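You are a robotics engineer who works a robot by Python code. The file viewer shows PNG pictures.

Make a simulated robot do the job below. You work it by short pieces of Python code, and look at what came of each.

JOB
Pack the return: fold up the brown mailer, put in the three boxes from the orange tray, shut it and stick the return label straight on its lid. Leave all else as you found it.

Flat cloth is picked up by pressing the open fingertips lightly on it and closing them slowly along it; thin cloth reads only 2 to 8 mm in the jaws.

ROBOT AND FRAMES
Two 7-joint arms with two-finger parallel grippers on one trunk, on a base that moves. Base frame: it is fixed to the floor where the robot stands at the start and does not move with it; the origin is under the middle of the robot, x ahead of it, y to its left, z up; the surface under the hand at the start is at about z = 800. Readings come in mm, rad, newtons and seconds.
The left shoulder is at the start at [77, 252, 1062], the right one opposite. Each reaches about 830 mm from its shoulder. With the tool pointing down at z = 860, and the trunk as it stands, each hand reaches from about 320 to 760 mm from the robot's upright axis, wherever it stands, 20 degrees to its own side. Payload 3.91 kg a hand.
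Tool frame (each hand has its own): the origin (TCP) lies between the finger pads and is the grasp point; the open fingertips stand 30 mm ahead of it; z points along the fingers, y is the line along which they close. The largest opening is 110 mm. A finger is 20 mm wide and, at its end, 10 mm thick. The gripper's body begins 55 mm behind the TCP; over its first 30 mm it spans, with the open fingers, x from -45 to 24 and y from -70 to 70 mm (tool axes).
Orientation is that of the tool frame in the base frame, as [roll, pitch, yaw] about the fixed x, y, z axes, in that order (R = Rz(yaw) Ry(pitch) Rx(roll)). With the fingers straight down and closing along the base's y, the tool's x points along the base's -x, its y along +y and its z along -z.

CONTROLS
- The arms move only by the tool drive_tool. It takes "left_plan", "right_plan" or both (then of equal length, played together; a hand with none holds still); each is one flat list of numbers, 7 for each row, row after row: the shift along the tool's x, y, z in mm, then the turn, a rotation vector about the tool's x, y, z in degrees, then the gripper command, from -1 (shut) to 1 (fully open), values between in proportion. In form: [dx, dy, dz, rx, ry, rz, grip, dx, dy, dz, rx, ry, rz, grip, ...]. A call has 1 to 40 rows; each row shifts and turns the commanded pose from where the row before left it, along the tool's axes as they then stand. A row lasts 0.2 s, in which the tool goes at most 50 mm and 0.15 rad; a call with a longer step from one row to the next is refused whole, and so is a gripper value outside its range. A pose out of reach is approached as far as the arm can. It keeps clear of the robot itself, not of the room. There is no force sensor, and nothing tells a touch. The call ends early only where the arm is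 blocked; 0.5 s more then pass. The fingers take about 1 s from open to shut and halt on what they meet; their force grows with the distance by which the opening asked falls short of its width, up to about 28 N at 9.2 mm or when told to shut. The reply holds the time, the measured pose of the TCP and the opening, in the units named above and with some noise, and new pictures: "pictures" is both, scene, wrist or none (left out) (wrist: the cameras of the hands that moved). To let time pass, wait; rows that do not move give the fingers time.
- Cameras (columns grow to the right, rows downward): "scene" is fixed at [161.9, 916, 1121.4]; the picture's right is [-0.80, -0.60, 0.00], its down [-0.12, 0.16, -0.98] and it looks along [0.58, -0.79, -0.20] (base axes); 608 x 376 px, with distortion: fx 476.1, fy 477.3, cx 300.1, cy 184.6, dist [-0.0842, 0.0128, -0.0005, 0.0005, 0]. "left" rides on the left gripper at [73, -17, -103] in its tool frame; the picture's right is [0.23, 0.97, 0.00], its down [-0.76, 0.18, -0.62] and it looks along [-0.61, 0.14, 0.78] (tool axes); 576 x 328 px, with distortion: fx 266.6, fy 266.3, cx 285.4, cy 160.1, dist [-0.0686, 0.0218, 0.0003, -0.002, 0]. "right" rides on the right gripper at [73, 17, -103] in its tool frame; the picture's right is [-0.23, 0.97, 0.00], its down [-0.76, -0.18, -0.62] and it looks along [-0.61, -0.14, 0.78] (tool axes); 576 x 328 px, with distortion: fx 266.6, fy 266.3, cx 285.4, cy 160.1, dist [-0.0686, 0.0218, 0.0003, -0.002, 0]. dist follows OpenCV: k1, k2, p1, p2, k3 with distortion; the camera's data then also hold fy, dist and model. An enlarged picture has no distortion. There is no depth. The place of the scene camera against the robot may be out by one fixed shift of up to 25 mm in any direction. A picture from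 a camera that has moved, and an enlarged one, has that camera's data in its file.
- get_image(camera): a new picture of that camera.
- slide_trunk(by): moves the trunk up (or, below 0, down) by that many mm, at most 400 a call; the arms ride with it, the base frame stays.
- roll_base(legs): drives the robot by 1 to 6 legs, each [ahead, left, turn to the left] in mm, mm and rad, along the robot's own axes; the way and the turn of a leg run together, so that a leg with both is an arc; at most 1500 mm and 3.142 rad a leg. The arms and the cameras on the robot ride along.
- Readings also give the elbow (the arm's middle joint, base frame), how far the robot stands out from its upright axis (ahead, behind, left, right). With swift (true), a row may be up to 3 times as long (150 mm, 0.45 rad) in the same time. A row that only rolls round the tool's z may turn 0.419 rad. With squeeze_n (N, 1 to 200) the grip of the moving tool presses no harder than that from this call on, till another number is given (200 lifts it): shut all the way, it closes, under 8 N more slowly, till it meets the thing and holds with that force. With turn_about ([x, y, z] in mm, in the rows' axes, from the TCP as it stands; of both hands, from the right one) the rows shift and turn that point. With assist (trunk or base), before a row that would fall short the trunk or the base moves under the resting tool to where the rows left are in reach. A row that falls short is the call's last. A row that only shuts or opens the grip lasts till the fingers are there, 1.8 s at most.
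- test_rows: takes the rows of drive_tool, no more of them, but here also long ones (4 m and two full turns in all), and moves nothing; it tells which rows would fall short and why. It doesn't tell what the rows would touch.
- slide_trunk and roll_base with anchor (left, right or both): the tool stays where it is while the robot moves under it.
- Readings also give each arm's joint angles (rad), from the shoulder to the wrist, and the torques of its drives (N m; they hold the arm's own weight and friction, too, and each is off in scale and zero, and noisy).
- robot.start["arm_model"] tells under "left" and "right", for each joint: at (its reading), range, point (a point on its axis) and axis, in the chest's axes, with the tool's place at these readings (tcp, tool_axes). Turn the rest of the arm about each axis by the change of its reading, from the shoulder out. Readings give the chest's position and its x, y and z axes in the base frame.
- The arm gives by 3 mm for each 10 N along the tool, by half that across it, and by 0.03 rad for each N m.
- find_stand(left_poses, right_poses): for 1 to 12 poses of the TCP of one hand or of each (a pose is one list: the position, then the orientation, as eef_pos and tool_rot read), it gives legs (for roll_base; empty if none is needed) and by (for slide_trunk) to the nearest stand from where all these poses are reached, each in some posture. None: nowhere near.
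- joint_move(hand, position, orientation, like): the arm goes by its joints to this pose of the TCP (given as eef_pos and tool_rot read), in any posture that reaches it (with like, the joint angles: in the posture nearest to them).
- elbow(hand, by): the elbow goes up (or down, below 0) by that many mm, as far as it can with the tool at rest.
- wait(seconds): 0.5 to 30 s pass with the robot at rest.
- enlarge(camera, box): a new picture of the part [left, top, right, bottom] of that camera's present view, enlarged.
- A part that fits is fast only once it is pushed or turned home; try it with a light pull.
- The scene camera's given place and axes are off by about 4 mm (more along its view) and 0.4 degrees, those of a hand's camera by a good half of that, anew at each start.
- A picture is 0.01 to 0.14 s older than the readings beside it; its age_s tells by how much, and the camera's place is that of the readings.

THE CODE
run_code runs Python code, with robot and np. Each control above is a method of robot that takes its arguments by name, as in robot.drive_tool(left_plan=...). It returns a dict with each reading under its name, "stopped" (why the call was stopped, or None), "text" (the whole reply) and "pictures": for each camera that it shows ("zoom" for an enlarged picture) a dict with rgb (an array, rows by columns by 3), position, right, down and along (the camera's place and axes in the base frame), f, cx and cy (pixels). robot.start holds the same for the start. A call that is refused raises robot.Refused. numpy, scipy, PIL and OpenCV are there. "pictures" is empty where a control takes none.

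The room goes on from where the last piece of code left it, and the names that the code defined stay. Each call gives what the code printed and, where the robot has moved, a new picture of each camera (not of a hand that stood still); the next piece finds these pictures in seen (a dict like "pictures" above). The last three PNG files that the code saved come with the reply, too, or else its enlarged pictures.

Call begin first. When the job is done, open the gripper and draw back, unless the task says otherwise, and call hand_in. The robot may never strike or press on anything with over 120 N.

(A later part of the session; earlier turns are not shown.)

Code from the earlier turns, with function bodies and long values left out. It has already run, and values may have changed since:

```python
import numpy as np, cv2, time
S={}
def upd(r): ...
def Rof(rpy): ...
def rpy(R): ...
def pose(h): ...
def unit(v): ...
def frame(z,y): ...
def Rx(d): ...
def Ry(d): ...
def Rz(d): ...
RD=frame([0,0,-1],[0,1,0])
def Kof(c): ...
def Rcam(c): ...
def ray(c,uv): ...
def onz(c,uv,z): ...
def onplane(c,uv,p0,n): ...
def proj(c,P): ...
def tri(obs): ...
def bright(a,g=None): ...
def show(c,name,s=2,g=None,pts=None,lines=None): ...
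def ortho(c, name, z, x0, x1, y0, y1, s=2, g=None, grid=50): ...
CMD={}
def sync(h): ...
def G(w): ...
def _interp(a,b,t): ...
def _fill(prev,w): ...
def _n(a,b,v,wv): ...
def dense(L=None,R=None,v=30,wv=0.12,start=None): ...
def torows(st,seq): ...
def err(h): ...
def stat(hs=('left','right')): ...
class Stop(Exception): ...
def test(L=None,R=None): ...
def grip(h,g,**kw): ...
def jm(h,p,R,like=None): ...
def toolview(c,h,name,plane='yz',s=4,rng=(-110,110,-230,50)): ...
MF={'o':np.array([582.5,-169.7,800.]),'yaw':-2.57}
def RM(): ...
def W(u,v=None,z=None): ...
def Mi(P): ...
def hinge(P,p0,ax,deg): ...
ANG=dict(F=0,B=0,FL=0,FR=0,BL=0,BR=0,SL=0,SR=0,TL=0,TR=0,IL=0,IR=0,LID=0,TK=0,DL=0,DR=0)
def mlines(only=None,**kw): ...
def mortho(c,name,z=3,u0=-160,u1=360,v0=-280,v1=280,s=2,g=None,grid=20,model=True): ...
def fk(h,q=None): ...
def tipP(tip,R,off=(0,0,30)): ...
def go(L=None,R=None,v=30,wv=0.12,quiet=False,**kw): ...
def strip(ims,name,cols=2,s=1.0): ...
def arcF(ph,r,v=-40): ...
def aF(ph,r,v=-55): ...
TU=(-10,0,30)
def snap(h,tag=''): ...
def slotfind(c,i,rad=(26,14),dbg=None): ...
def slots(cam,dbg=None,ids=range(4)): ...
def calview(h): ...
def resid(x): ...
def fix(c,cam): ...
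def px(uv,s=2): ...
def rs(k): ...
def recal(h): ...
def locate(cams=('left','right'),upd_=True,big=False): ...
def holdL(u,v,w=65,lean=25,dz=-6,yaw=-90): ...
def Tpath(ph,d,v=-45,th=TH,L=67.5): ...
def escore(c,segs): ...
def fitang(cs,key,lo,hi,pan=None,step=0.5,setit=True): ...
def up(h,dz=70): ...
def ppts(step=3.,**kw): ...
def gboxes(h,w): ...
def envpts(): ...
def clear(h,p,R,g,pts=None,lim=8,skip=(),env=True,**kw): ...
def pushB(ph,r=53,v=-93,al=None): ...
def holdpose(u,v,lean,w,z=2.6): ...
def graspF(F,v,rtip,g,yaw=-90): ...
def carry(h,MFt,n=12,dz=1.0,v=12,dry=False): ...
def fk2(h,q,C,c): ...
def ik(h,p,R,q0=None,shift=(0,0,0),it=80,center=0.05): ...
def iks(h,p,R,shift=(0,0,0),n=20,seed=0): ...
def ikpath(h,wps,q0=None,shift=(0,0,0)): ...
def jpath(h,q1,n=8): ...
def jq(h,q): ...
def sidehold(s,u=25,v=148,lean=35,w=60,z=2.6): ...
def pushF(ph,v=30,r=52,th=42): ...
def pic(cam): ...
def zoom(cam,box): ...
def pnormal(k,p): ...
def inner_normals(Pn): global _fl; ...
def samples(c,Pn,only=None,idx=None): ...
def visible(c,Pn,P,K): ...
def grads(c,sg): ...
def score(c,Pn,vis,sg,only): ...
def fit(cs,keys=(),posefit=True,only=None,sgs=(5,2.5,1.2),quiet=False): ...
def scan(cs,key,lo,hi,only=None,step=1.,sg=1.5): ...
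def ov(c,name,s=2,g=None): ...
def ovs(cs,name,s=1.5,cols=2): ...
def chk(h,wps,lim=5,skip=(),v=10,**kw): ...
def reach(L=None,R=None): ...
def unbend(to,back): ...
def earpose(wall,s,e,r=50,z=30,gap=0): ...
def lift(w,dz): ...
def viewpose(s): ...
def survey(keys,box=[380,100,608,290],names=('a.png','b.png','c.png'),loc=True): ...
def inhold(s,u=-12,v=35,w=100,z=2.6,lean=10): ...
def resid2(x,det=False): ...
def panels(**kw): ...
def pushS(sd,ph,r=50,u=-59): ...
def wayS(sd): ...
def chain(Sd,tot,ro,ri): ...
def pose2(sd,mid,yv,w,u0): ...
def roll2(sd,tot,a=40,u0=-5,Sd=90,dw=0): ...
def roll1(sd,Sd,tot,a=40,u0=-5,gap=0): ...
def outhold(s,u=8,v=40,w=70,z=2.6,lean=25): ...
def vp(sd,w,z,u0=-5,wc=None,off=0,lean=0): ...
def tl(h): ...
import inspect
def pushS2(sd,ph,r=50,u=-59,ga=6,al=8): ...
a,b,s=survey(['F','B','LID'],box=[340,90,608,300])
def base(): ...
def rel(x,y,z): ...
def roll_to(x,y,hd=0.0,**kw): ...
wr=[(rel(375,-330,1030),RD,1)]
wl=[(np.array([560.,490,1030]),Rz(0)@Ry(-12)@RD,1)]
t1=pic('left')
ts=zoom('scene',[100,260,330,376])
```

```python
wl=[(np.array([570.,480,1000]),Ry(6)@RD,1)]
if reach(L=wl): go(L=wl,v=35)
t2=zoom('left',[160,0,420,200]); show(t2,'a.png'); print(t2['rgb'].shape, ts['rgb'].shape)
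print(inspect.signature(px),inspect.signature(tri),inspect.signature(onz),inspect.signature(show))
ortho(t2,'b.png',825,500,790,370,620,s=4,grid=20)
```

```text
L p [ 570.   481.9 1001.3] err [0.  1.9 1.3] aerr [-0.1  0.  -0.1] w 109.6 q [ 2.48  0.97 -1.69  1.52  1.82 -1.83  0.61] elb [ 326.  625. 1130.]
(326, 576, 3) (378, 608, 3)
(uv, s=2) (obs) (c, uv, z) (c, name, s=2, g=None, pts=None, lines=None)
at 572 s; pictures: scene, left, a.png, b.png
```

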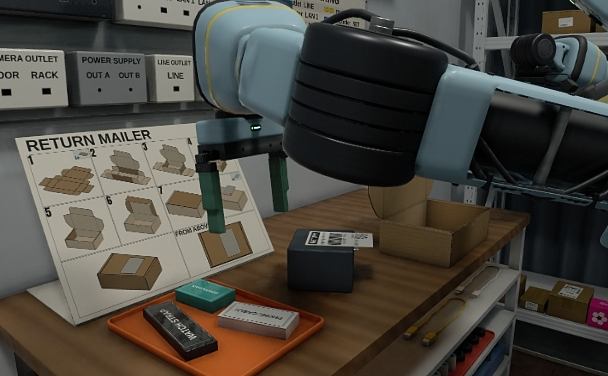

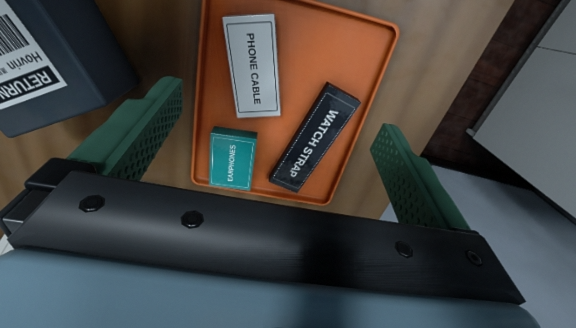

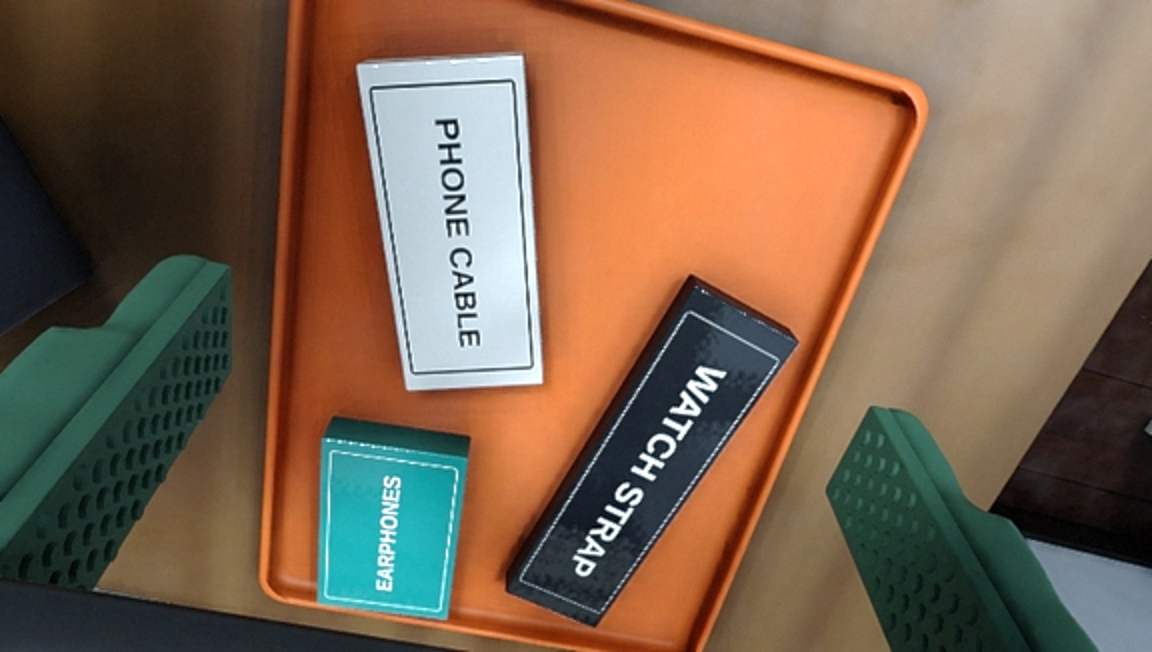

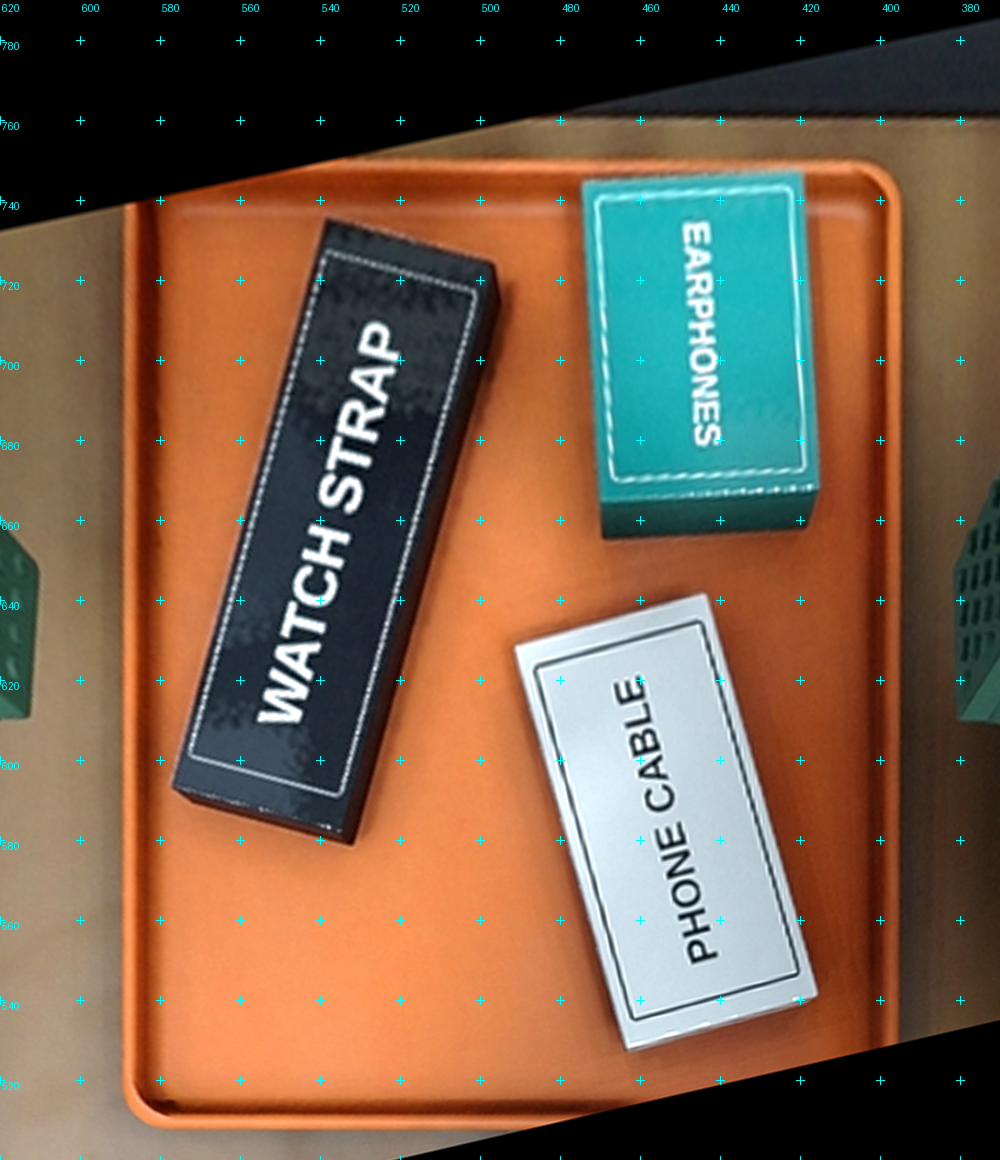

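```python
obs={'white':[((358,66),(1054,373)),((524,57),(985,461)),((542,383),(632,393)),((407,390),(725,316))],
'teal':[((323,438),(725,254)),((468,458),(602,322)),((446,619),(411,257)),((318,602),(545,201))],
'black':[((697,284),(629,522)),((797,341),(464,584)),((596,625),(238,354)),((510,592),(388,316))]}
BX={}
for k,o in obs.items():
    P=[]
    for u2,us in o:
        r=tri([(t2,px(u2)),(ts,px(us))]); P.append(r[0] if isinstance(r,tuple) else r); print(k,r)
    P=np.array(P); z=P[:,2].mean(); Q=np.array([onz(t2,px(u2),z) for u2,_ in o])
    c=Q.mean(0); d=(Q[2]+Q[3]-Q[0]-Q[1])/2; w=(Q[1]+Q[2]-Q[0]-Q[3])/2
    BX[k]=dict(c=c,L=np.linalg.norm(d),Wd=np.linalg.norm(w),yaw=np.degrees(np.arctan2(d[1],d[0])),top=z); print(k,BX[k],P.mean(0))
# heights from the vertical edges in the scene picture
for k,i,ub in (('white',1,(985,517)),('teal',1,(602,381)),('black',1,(466,636))):
    P=tri([(t2,px(obs[k][i][0])),(ts,px(obs[k][i][1]))]); P=P[0] if isinstance(P,tuple) else P
    zs=np.arange(795,830,0.2); e=[np.linalg.norm(np.array(proj(ts,np.array([[P[0],P[1],z]]))).ravel()[:2]-px(ub)) for z in zs]; print(k,'bottom',zs[np.argmin(e)],'top',P[2])
```

```text
white (array([541.64, 415.52, 821.91]), [0.4, 0.4])
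white (array([528.06, 463.57, 820.95]), [0.6, 0.6])
white (array([629.32, 491.33, 821.22]), [0.8, 0.8])
white (array([642.05, 443.05, 821.86]), [1.3, 1.3])
Traceback (most recent call last):
  File "code121", line 11, in <module>
    BX[k]=dict(c=c,L=np.linalg.norm(d),Wd=np.linalg.norm(w),yaw=np.degrees(np.arctan2(d[1],d[0])),top=z); print(k,BX[k],P.mean(0))
                                                                                      ~^^^
IndexError: index 1 is out of bounds for axis 0 with size 1
at 572 s; pictures: none, as the robot has not moved
```

```python
for k,o in obs.items():
    P=np.array([tri([(t2,px(u2)),(ts,px(us))])[0] for u2,us in o]); z=P[:,2].mean(); Q=np.array([np.ravel(onz(t2,px(u2),z)) for u2,_ in o])
    c=Q.mean(0); d=(Q[2]+Q[3]-Q[0]-Q[1])/2; w=(Q[1]+Q[2]-Q[0]-Q[3])/2
    BX[k]=dict(c=c,L=np.linalg.norm(d),Wd=np.linalg.norm(w),yaw=np.degrees(np.arctan2(d[1],d[0])),top=z); print(k,BX[k],P.mean(0),P[:,2])
for k,i,ub in (('white',1,(985,517)),('teal',1,(602,381)),('black',1,(466,636))):
    P=tri([(t2,px(obs[k][i][0])),(ts,px(obs[k][i][1]))])[0]
    zs=np.arange(795,830,0.2); e=[np.linalg.norm(np.ravel(proj(ts,np.array([[P[0],P[1],z]]))[0])[:2]-np.ravel(px(ub))) for z in zs]; print(k,'bottom',zs[np.argmin(e)],'top',P[2],min(e))
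```

```text
white {'c': array([585.95, 453.77, 821.49]), 'L': np.float64(105.19448360906682), 'Wd': np.float64(49.98573911586833), 'yaw': np.float64(15.402438808960419), 'top': np.float64(821.4852574379973)} [585.27 453.36 821.49] [821.91 820.95 821.22 821.86]
teal {'c': array([706.47, 445.02, 824.24]), 'L': np.float64(79.5889456065938), 'Wd': np.float64(54.777280957146615), 'yaw': np.float64(2.8788244566878065), 'top': np.float64(824.2449207471452)} [705.57 444.59 824.24] [824.2  824.09 824.75 823.94]
black {'c': array([660.99, 538.68, 819.73]), 'L': np.float64(149.39747351418382), 'Wd': np.float64(42.88684068749181), 'yaw': np.float64(-14.720061928671882), 'top': np.float64(819.7344106957605)} [660.07 538.28 819.73] [819.27 818.81 820.62 820.24]
white bottom 805.2000000000023 top 820.9521480846715 0.7329829025452943
teal bottom 805.4000000000024 top 824.0890541718552 0.12364255448933259
black bottom 804.8000000000022 top 818.8074012819148 0.5931642378844801
at 572 s; pictures: none, as the robot has not moved
```

```python
def tp(xy,ztip,yaw,g,lean=0):
    R=Rz(yaw)@Ry(-lean)@RD; return (tipP([xy[0],xy[1],ztip],R),R,g)
def place_path(u,v,yaw,zt=807.6):
    y=MF['yaw']+yaw; P=W(u,v,0)
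    return [tp((520,330),960,y*0.4,-1),tp((475,120),950,y*0.9,-1),tp(P,930,y,-1),tp(P,830,y,-1),tp(P,zt,y,-1)]
k='black'; B=BX[k]; g=G(B['Wd']+12)
pk=[tp(B['c'],900,B['yaw'],g),tp(B['c'],835,B['yaw'],g),tp(B['c'],809,B['yaw'],g)]
pl=place_path(-2,0,-90)
print(reach(L=pk+[lift(pk[0],50)]+pl)); chk('left',[(p,R,G(43)) for p,R,_ in pl],lim=12)
go(L=pk[:2],v=25)
a=pic('left'); show(a,'a.png'); show(zoom('scene',[100,240,330,376]),'b.png')
```

```text
left hand would fall short: row 8, 9 (row 8: the arm would meet the robot's body; short by 19.0 mm and 0.017 rad; another posture of the arm reaches the last pose; with assist the robot looks for a place from which the rows are in reach)
False
chk left {('wrist', 'TK'): 17.7, ('wrist', 'LID'): 18.5, ('tip+', 'base'): 5.0, ('tip-', 'base'): 5.0, ('tip+', 'table'): 7.6, ('tip-', 'table'): 7.6}
L p [661.1 540.  864.2] err [ 0.1  1.3 -0.8] aerr [-0.4  0.2 -0. ] w 54.5 q [ 2.21  0.87 -1.73  1.12  1.66 -1.5   0.04] elb [ 356.  602. 1074.]
at 574 s; pictures: scene, left, a.png, b.png
```

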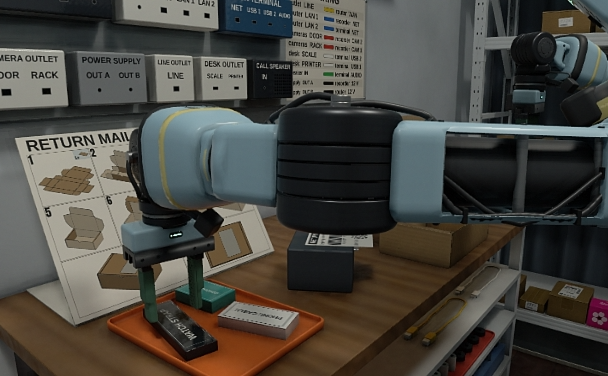

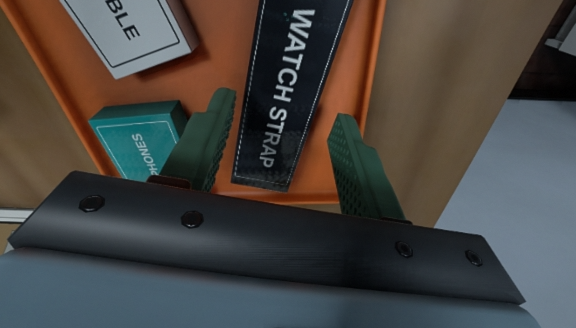

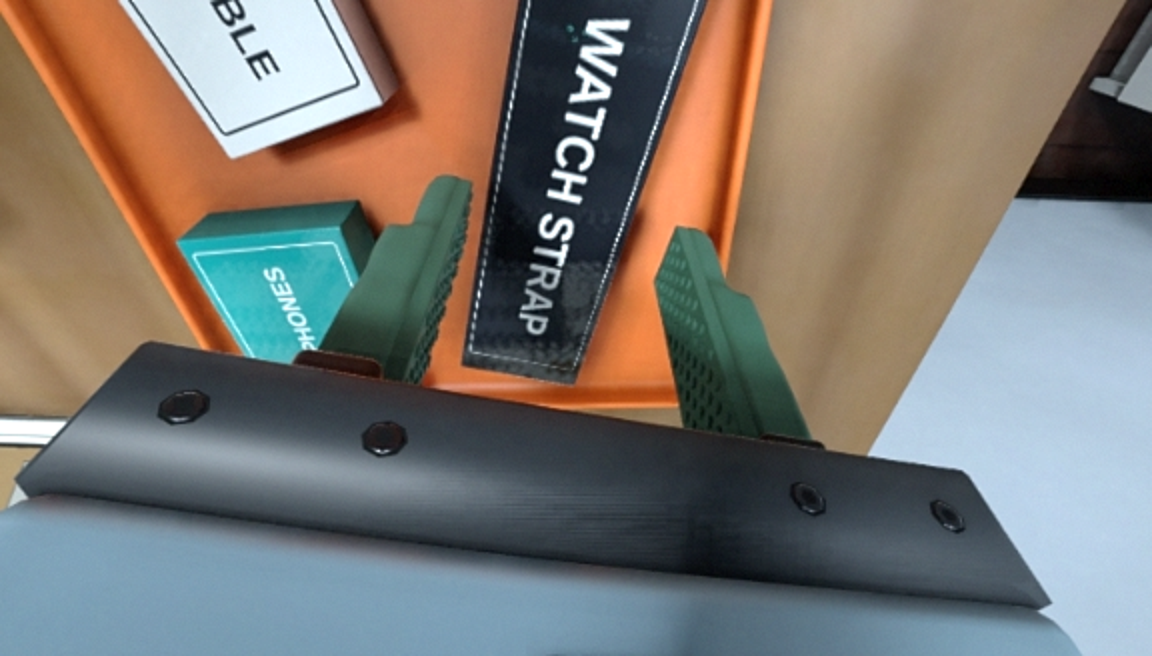

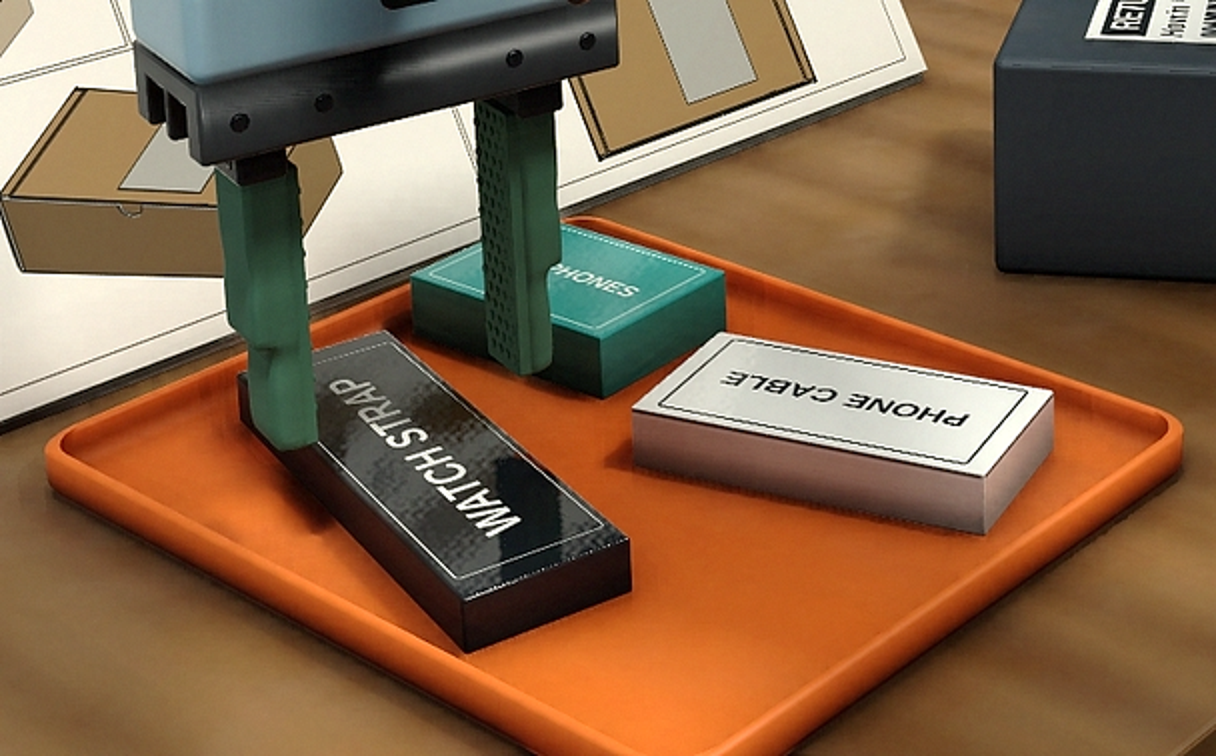

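```python
go(L=pk[2:],v=10)
grip('left',-1,squeeze_n=14)
go(L=[tp(B['c'],830,B['yaw'],-1)],v=10); go(L=[tp(B['c'],930,B['yaw'],-1)],v=25)
a=pic('left'); show(a,'a.png')
go(L=[tp((490,360),960,-45,-1)],v=30)
roll_to(0,-50,-0.04)
def place_path(u,v,yaw,zt=807.6):
    y=MF['yaw']+yaw; P=W(u,v,0)
    return [tp((470,100),950,y*0.9,-1),tp(P-[15,0,0],930,y,-1),tp(P,880,y,-1),tp(P,825,y,-1),tp(P,zt,y,-1)]
pl=place_path(-2,0,-90); print(reach(L=pl))
```

```text
L p [660.4 539.6 838. ] err [-0.6  0.9 -1. ] aerr [-0.4  0.2 -0. ] w 54.5 q [ 2.16  0.86 -1.73  1.12  1.65 -1.46  0.04] elb [ 362.  605. 1064.]
L p [660.5 539.4 838.4] err [-0.5  0.7 -0.6] aerr [-0.4  0.2 -0. ] w 43.6 q [ 2.16  0.86 -1.73  1.12  1.65 -1.45  0.04] elb [ 362.  605. 1064.]
L p [659.9 539.8 860.4] err [-1.1  1.1  0.4] aerr [-0.4  0.2 -0. ] w 43.8 q [ 2.19  0.87 -1.71  1.12  1.65 -1.5   0.04] elb [ 360.  603. 1070.]
L p [660.2 540.  961.5] err [-0.8  1.3  1.5] aerr [-0.4  0.2 -0. ] w 43.8 q [ 2.37  0.84 -1.72  1.07  1.7  -1.68  0.02] elb [ 356.  596. 1115.]
L p [489.  361.9 989.9] err [-1.   1.9 -0.1] aerr [-0.3  0.2  0.1] w 43.8 q [ 2.44  0.95 -1.6   2.    1.84 -1.7   0.33] elb [ 327.  620. 1136.]
None [  3.6  -57.4   -0.03]
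recal left [-0.8 -0.4  0.7] [0. 0. 0.]
recal right [ 0.9  0.1 -0.2] [0. 0. 0.]
L p [465.6 181.7 988.7] err [ 0.  -0.5 -0.6] aerr [0. 0. 0.] w 43.8 q [ 2.44  0.95 -1.6   2.    1.83 -1.7   0.34] elb [ 303.  441. 1131.]
R p [ 368.1 -394.7 1029.3] err [ 0.5 -0.7  1. ] aerr [0. 0. 0.] w 110.0 q [ 2.68  1.25 -1.66  2.19  1.97 -1.81  0.93] elb [ 169. -619. 1134.]
True
at 588 s; pictures: scene, right, left, a.png
```

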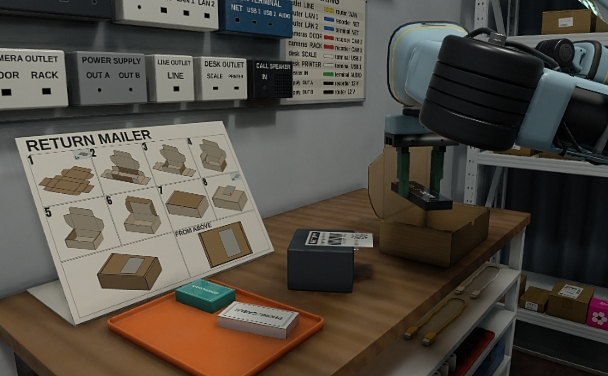

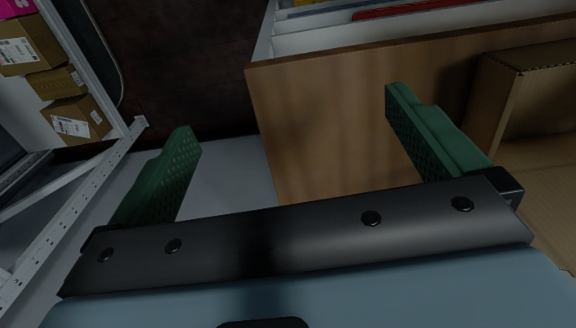

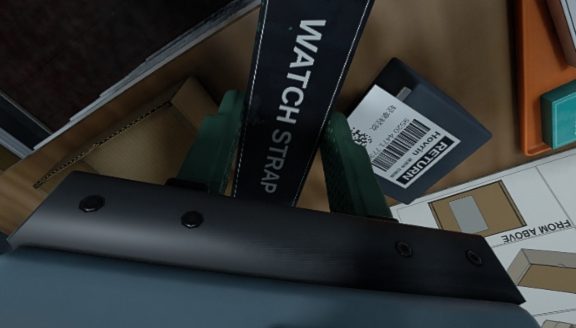

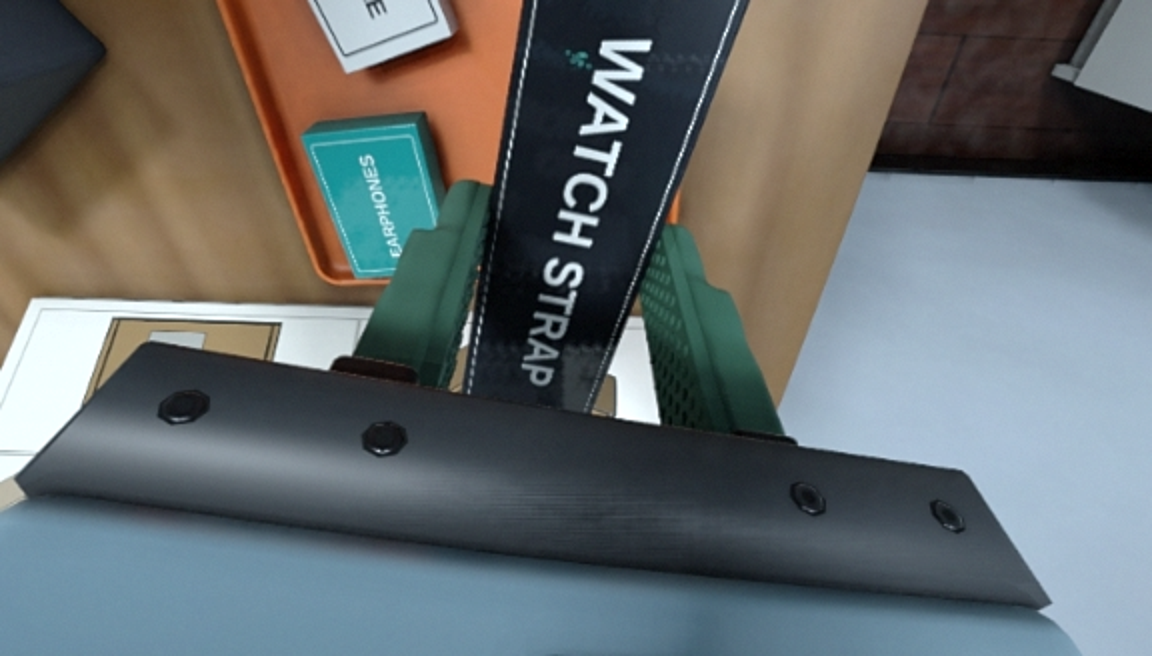

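```python
pl=place_path(-2,0,-90,zt=806.5)
go(L=pl[:3],v=25); s=zoom('scene',[340,90,608,300]); ov(s,'a.png')
go(L=pl[3:4],v=15); go(L=pl[4:],v=5)
grip('left',G(54)); 
go(L=[(pl[2][0],None,None)],v=15)
a=pic('left'); ov(a,'b.png')
```

```text
L p [512.7 -42.2 909.3] err [ 1.4  0.5 -0.7] aerr [-0.  -0.2  0.1] w 43.8 q [ 2.23  0.29 -1.62  1.6   1.66 -1.55 -0.25] elb [ 413.  250. 1105.]
L p [510.7 -42.9 854.4] err [-0.6 -0.2 -0.6] aerr [-0.  -0.2  0.1] w 43.8 q [ 2.16  0.29 -1.65  1.61  1.59 -1.5  -0.24] elb [ 415.  250. 1067.]
L p [511.6 -42.9 837.5] err [ 0.3 -0.2  1. ] aerr [-0.  -0.1  0.1] w 43.8 q [ 2.13  0.29 -1.68  1.6   1.56 -1.46 -0.25] elb [ 416.  250. 1060.]
L p [510.8 -43.1 836.7] err [-0.5 -0.4  0.2] aerr [ 0.1 -0.   0.1] w 53.6 q [ 2.12  0.28 -1.68  1.6   1.56 -1.46 -0.25] elb [ 416.  248. 1059.]
L p [511.1 -41.1 909. ] err [-0.2  1.6 -1. ] aerr [ 0.1 -0.   0.1] w 53.6 q [ 2.22  0.29 -1.6   1.6   1.66 -1.57 -0.25] elb [ 413.  251. 1099.]
at 596 s; pictures: scene, left, a.png, b.png
```

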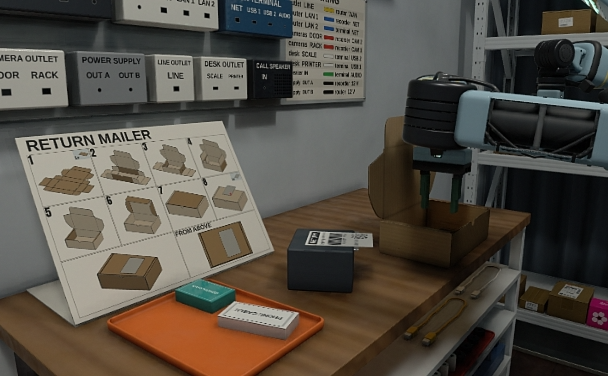

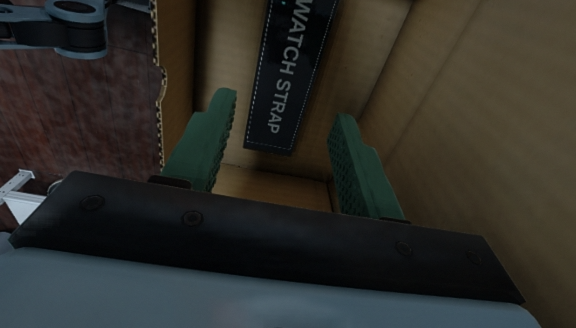

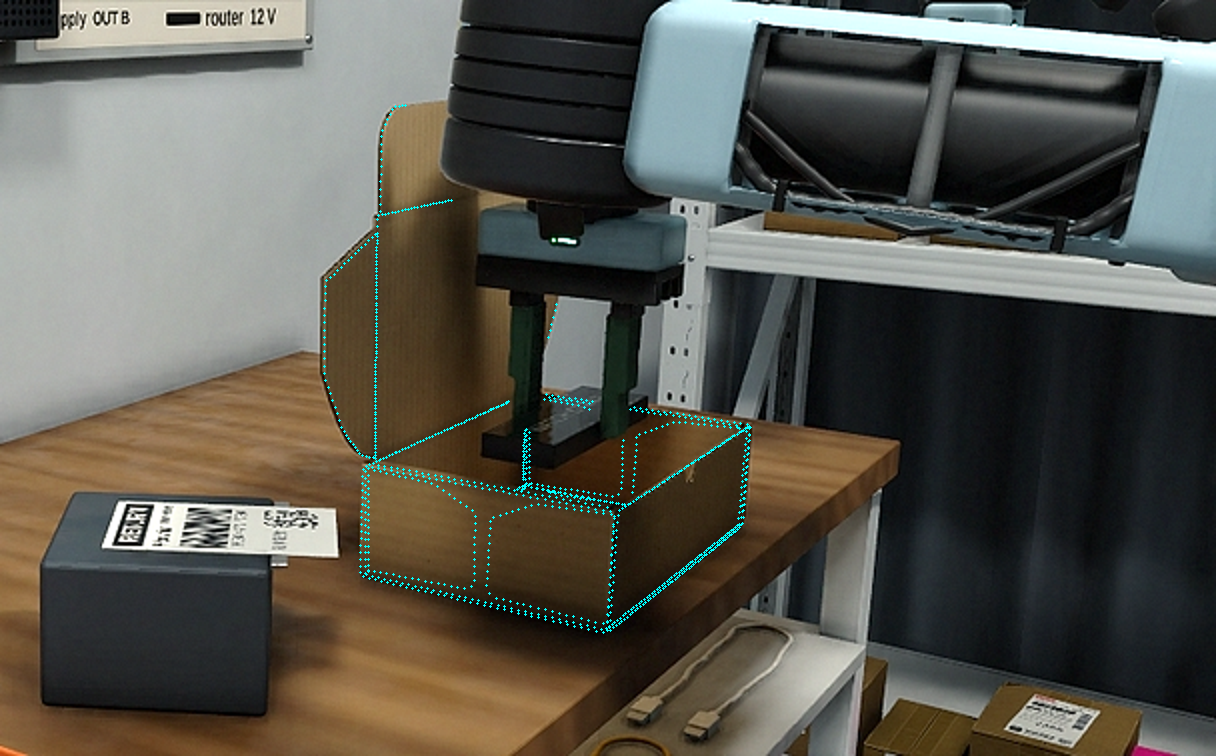

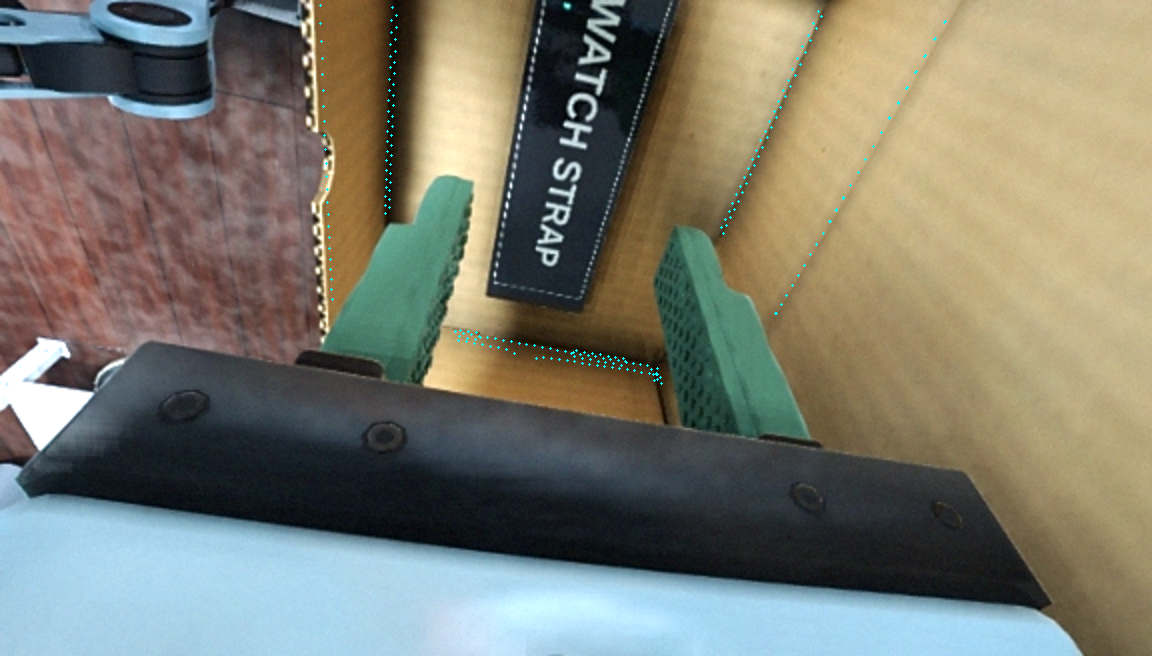

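```python
def nud(u,z,lean=8,w=60,v=0):
    R=RM()@Ry(-lean)@RD; return tipP(W(u,v,z),R,TU),R,G(w)
wp=[nud(-29,95),nud(-29,25),nud(-29,9),nud(24.5,9),nud(15,12),nud(0,100)]
chk('left',wp,lim=6); print(reach(L=wp))
go(L=wp[:2],v=20,wv=0.13,squeeze_n=200); go(L=wp[2:3],v=8); go(L=wp[3:4],v=6); go(L=wp[4:],v=20)
go(L=[(W(-55,0,200),RM()@Ry(4)@RD,1)],v=25)
a=pic('left'); ov(a,'a.png'); mortho(a,'b.png',z=17.6,u0=-100,u1=100,v0=-130,v1=130,s=4)
```

```text
chk left {('tip+', 'base'): 3.6, ('tip-', 'base'): 3.6}
True
L p [470.6 -42.3 854.8] err [ 0.4 -0.7  1.5] aerr [ 0.   0.1 -0.1] w 59.9 q [ 2.18  0.33 -1.72  1.86  1.45 -1.43  1.55] elb [ 410.  262. 1084.]
L p [468.9 -41.3 837.3] err [-1.3  0.3 -0. ] aerr [ 0.1  0.1 -0.2] w 59.9 q [ 2.16  0.33 -1.73  1.86  1.42 -1.42  1.56] elb [ 412.  261. 1073.]
L p [524.  -43.9 837.8] err [ 0.3 -0.8  0.5] aerr [ 0.   0.1 -0.3] w 59.9 q [ 2.14  0.29 -1.71  1.65  1.44 -1.41  1.38] elb [ 414.  249. 1068.]
L p [499.7 -41.8 927.4] err [ 0.5  0.6 -0.9] aerr [ 0.   0.1 -0.3] w 59.9 q [ 2.27  0.32 -1.6   1.75  1.57 -1.54  1.43] elb [ 409.  260. 1117.]
L p [ 459.5  -41.2 1000.1] err [1.2 0.1 0.1] aerr [ 0.1 -0.1 -0.1] w 110.1 q [ 2.37  0.3  -1.47  1.69  1.88 -1.72  1.43] elb [ 407.  255. 1138.]
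at 607 s; pictures: scene, left, a.png, b.png
```

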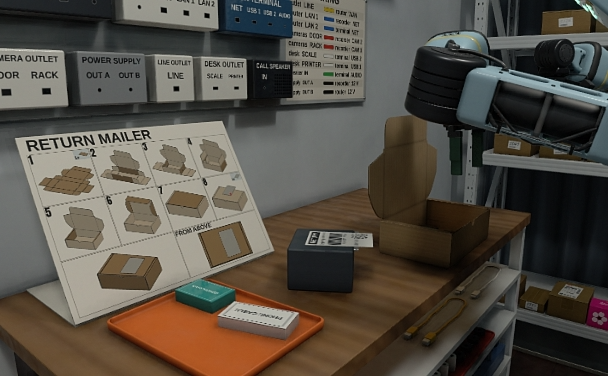

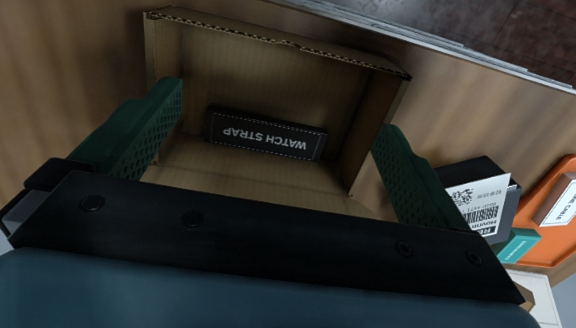

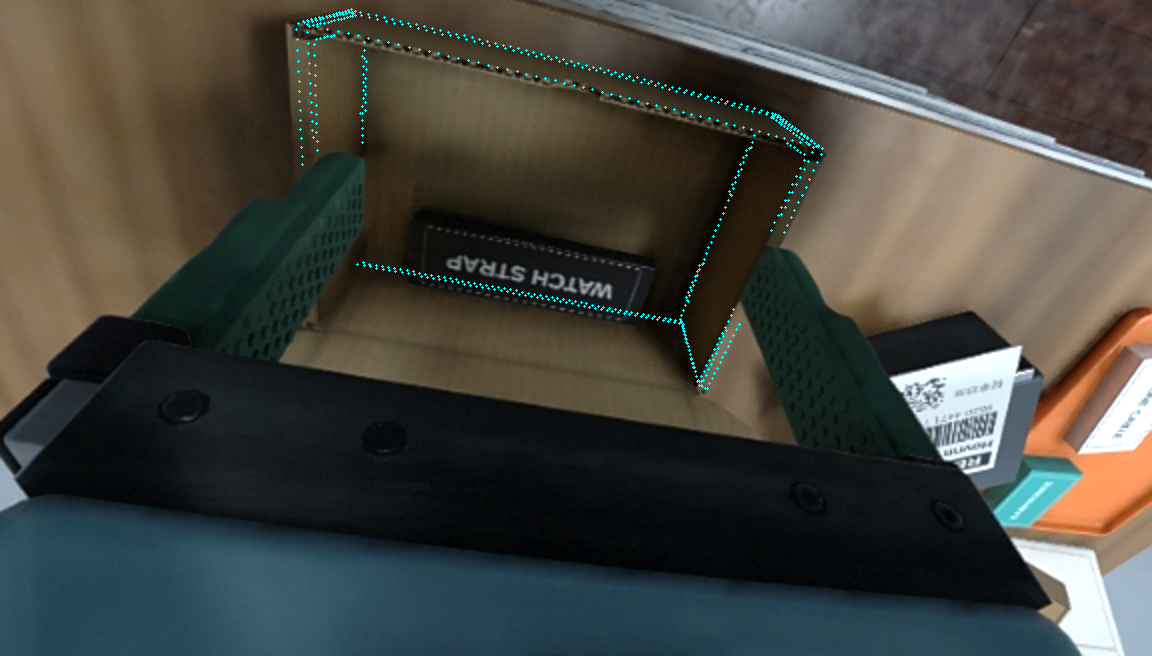

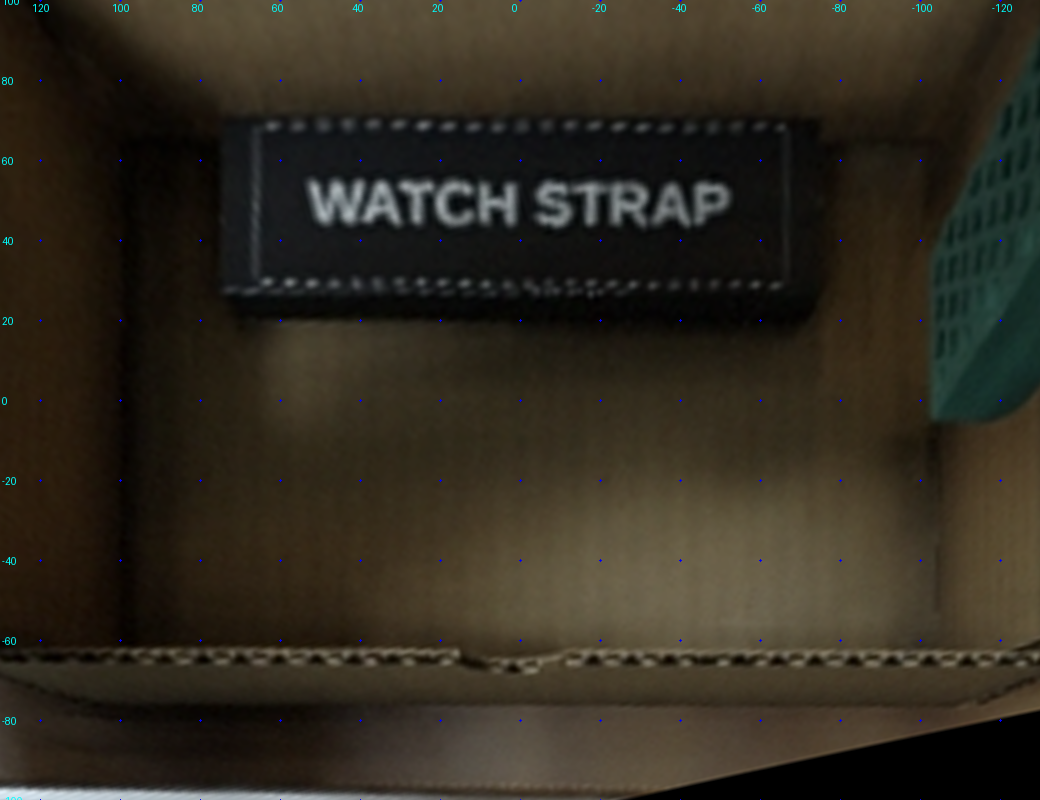

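```python
MF['o']=np.array([513.3,-44.2,800])
go(L=[tp((465,185),990,-10,1)],v=35)
roll_to(20,130,-0.04)
k='teal'; B=BX[k]; g=G(B['Wd']+9); c=B['c']+[-8,0.5,0]
pk=[tp(c-[40,0,0],930,B['yaw'],g),tp(c,880,B['yaw'],g),tp(c,835,B['yaw'],g),tp(c,811,B['yaw'],g)]
if reach(L=pk):
    go(L=pk[:3],v=25)
    a=pic('left'); show(a,'a.png'); show(zoom('scene',[100,180,330,376]),'b.png')
```

```text
L p [ 465.1  184.8 1020.4] err [ 0.1 -0.2  0.4] aerr [0.1 0.2 0.1] w 110.1 q [ 2.35  0.92 -1.38  1.96  1.84 -1.86  0.94] elb [ 311.  435. 1115.]
None [ 18.   132.4   -0.03]
recal left [-0.7  1.1 -0.4] [ 0.    0.03 -0.  ]
recal right [-0.7 -0.5 -0.2] [-0.06 -0.03 -0.  ]
L p [ 482.7  372.  1020.2] err [-0.1  0.2  0.1] aerr [-0. -0.  0.] w 110.1 q [ 2.35  0.92 -1.4   1.96  1.84 -1.84  0.94] elb [ 326.  625. 1123.]
R p [ 383.7 -206.6 1028.8] err [ 0.3 -0.  -0.5] aerr [-0.1  0.  -0. ] w 110.0 q [ 2.6   1.25 -1.58  2.19  1.96 -1.83  0.94] elb [ 193. -432. 1128.]
L p [698.2 445.9 865.5] err [-0.3  0.4  0.5] aerr [ 0.1  0.3 -0.3] w 64.1 q [ 2.12  0.58 -1.56  0.92  1.56 -1.57  0.42] elb [ 402.  529. 1056.]
at 618 s; pictures: scene, right, left, a.png, b.png
```

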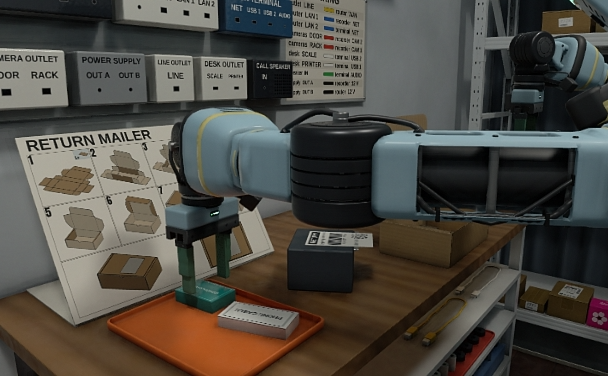

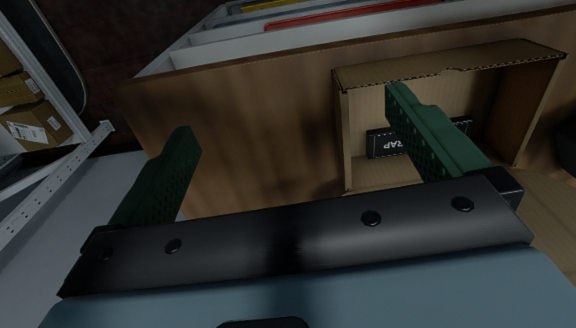

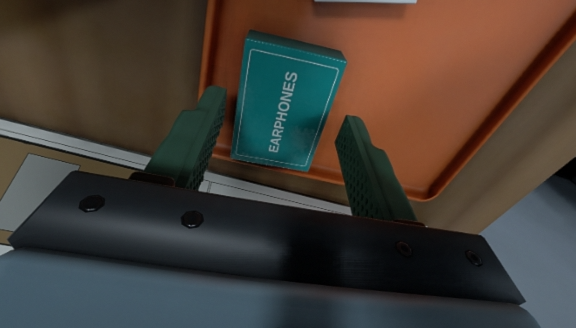

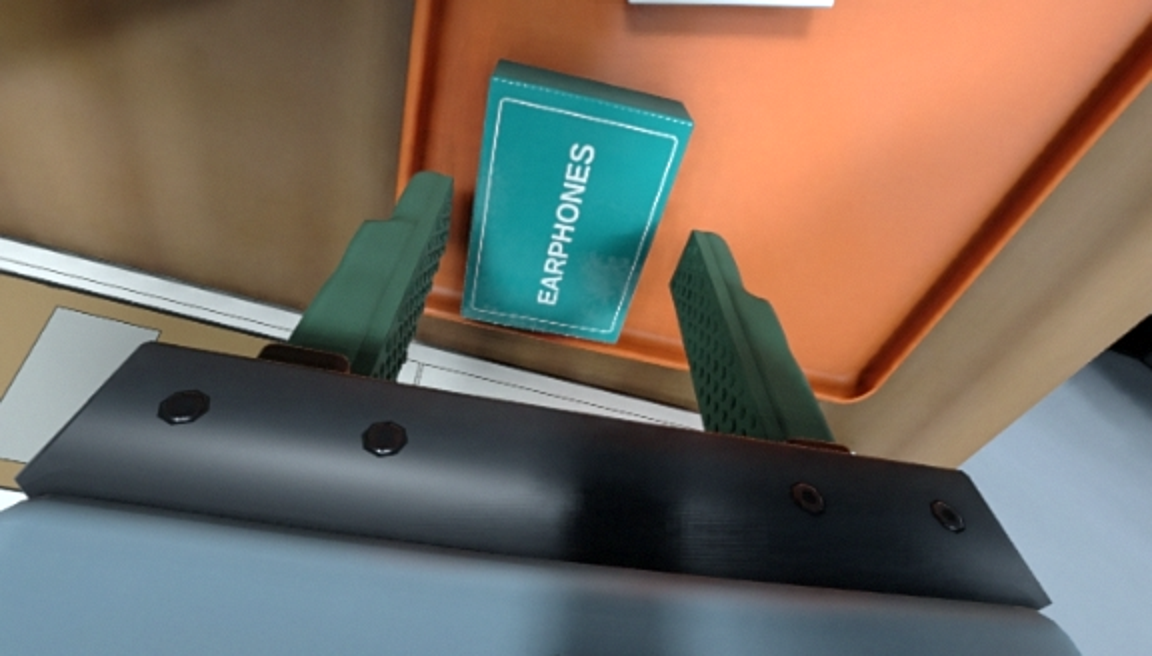

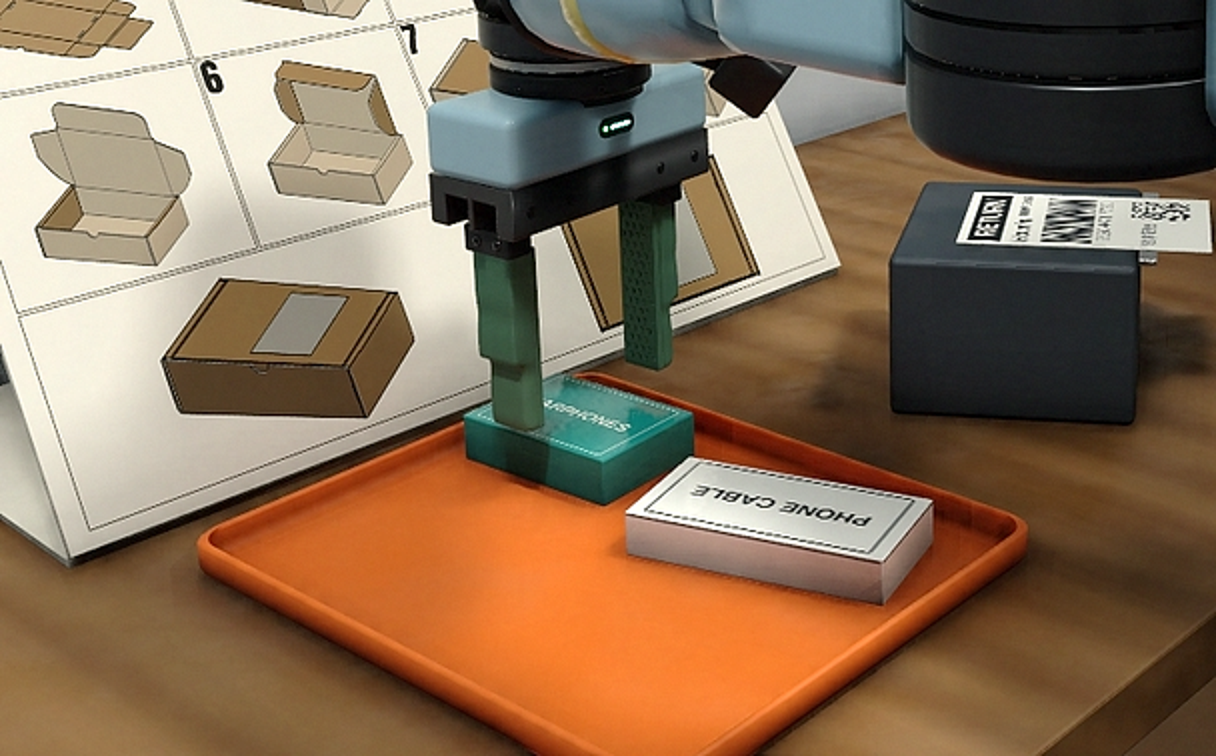

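```python
Q=np.array([np.ravel(onz(a,px(u),824.2)) for u in ((492,76),(693,123),(616,343),(461,318))]); print(Q,Q.mean(0))
go(L=pk[3:],v=8)
grip('left',-1,squeeze_n=14)
pk_t=pose('left')[0].copy(); off_t=Q.mean(0)[:2]-pk_t[:2]; print('box centre minus TCP',off_t,'tip z',pk_t[2]-30)
go(L=[tp(c,835,B['yaw'],-1)],v=10); go(L=[tp(c-[30,0,0],930,B['yaw'],-1)],v=25)
go(L=[tp((490,360),960,0,-1)],v=30)
roll_to(0,-50,-0.04)
a=pic('left'); ov(a,'a.png')
```

```text
[[666.77 416.44 824.2 ]
 [663.82 470.31 824.2 ]
 [742.94 475.24 824.2 ]
 [746.58 420.74 824.2 ]] [705.03 445.68 824.2 ]
L p [698.1 445.6 840. ] err [-0.4  0.1 -1. ] aerr [ 0.1  0.4 -0.3] w 64.1 q [ 2.08  0.58 -1.56  0.92  1.54 -1.53  0.42] elb [ 404.  530. 1043.]
L p [698.1 445.5 840.1] err [-0.4 -0.  -0.9] aerr [ 0.1  0.4 -0.3] w 54.5 q [ 2.08  0.58 -1.56  0.92  1.54 -1.53  0.42] elb [ 404.  530. 1043.]
box centre minus TCP [6.93 0.18] tip z 810.1
L p [698.6 444.7 864.8] err [ 0.1 -0.8 -0.2] aerr [ 0.1  0.3 -0.3] w 54.5 q [ 2.11  0.58 -1.54  0.92  1.54 -1.58  0.42] elb [ 404.  531. 1058.]
L p [666.2 444.9 960. ] err [-2.3 -0.6  0. ] aerr [ 0.1  0.3 -0.3] w 54.5 q [ 2.26  0.67 -1.51  1.11  1.6  -1.74  0.52] elb [ 387.  556. 1096.]
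L p [490.1 359.6 990.5] err [ 0.1 -0.4  0.5] aerr [-0.1  0.3  0.1] w 54.5 q [ 2.3   0.9  -1.42  1.96  1.78 -1.79  1.13] elb [ 334.  618. 1109.]
None [ -1.   -46.    -0.04]
recal left [ 0.3  0.6 -1.1] [-0.03 -0.03  0.  ]
recal right [ 0.3 -0.  -0.9] [-0.06 -0.03 -0.  ]
L p [470.1 179.  990.6] err [-0.2 -0.1  0.7] aerr [-0.  0.  0.] w 54.5 q [ 2.3   0.9  -1.42  1.96  1.78 -1.79  1.13] elb [ 314.  435. 1108.]
R p [ 363.6 -388.4 1029.9] err [-0.4 -0.2  0.4] aerr [-0.1  0.  -0. ] w 110.0 q [ 2.6   1.25 -1.57  2.19  1.96 -1.83  0.94] elb [ 174. -614. 1127.]
at 631 s; pictures: scene, right, left, a.png
```

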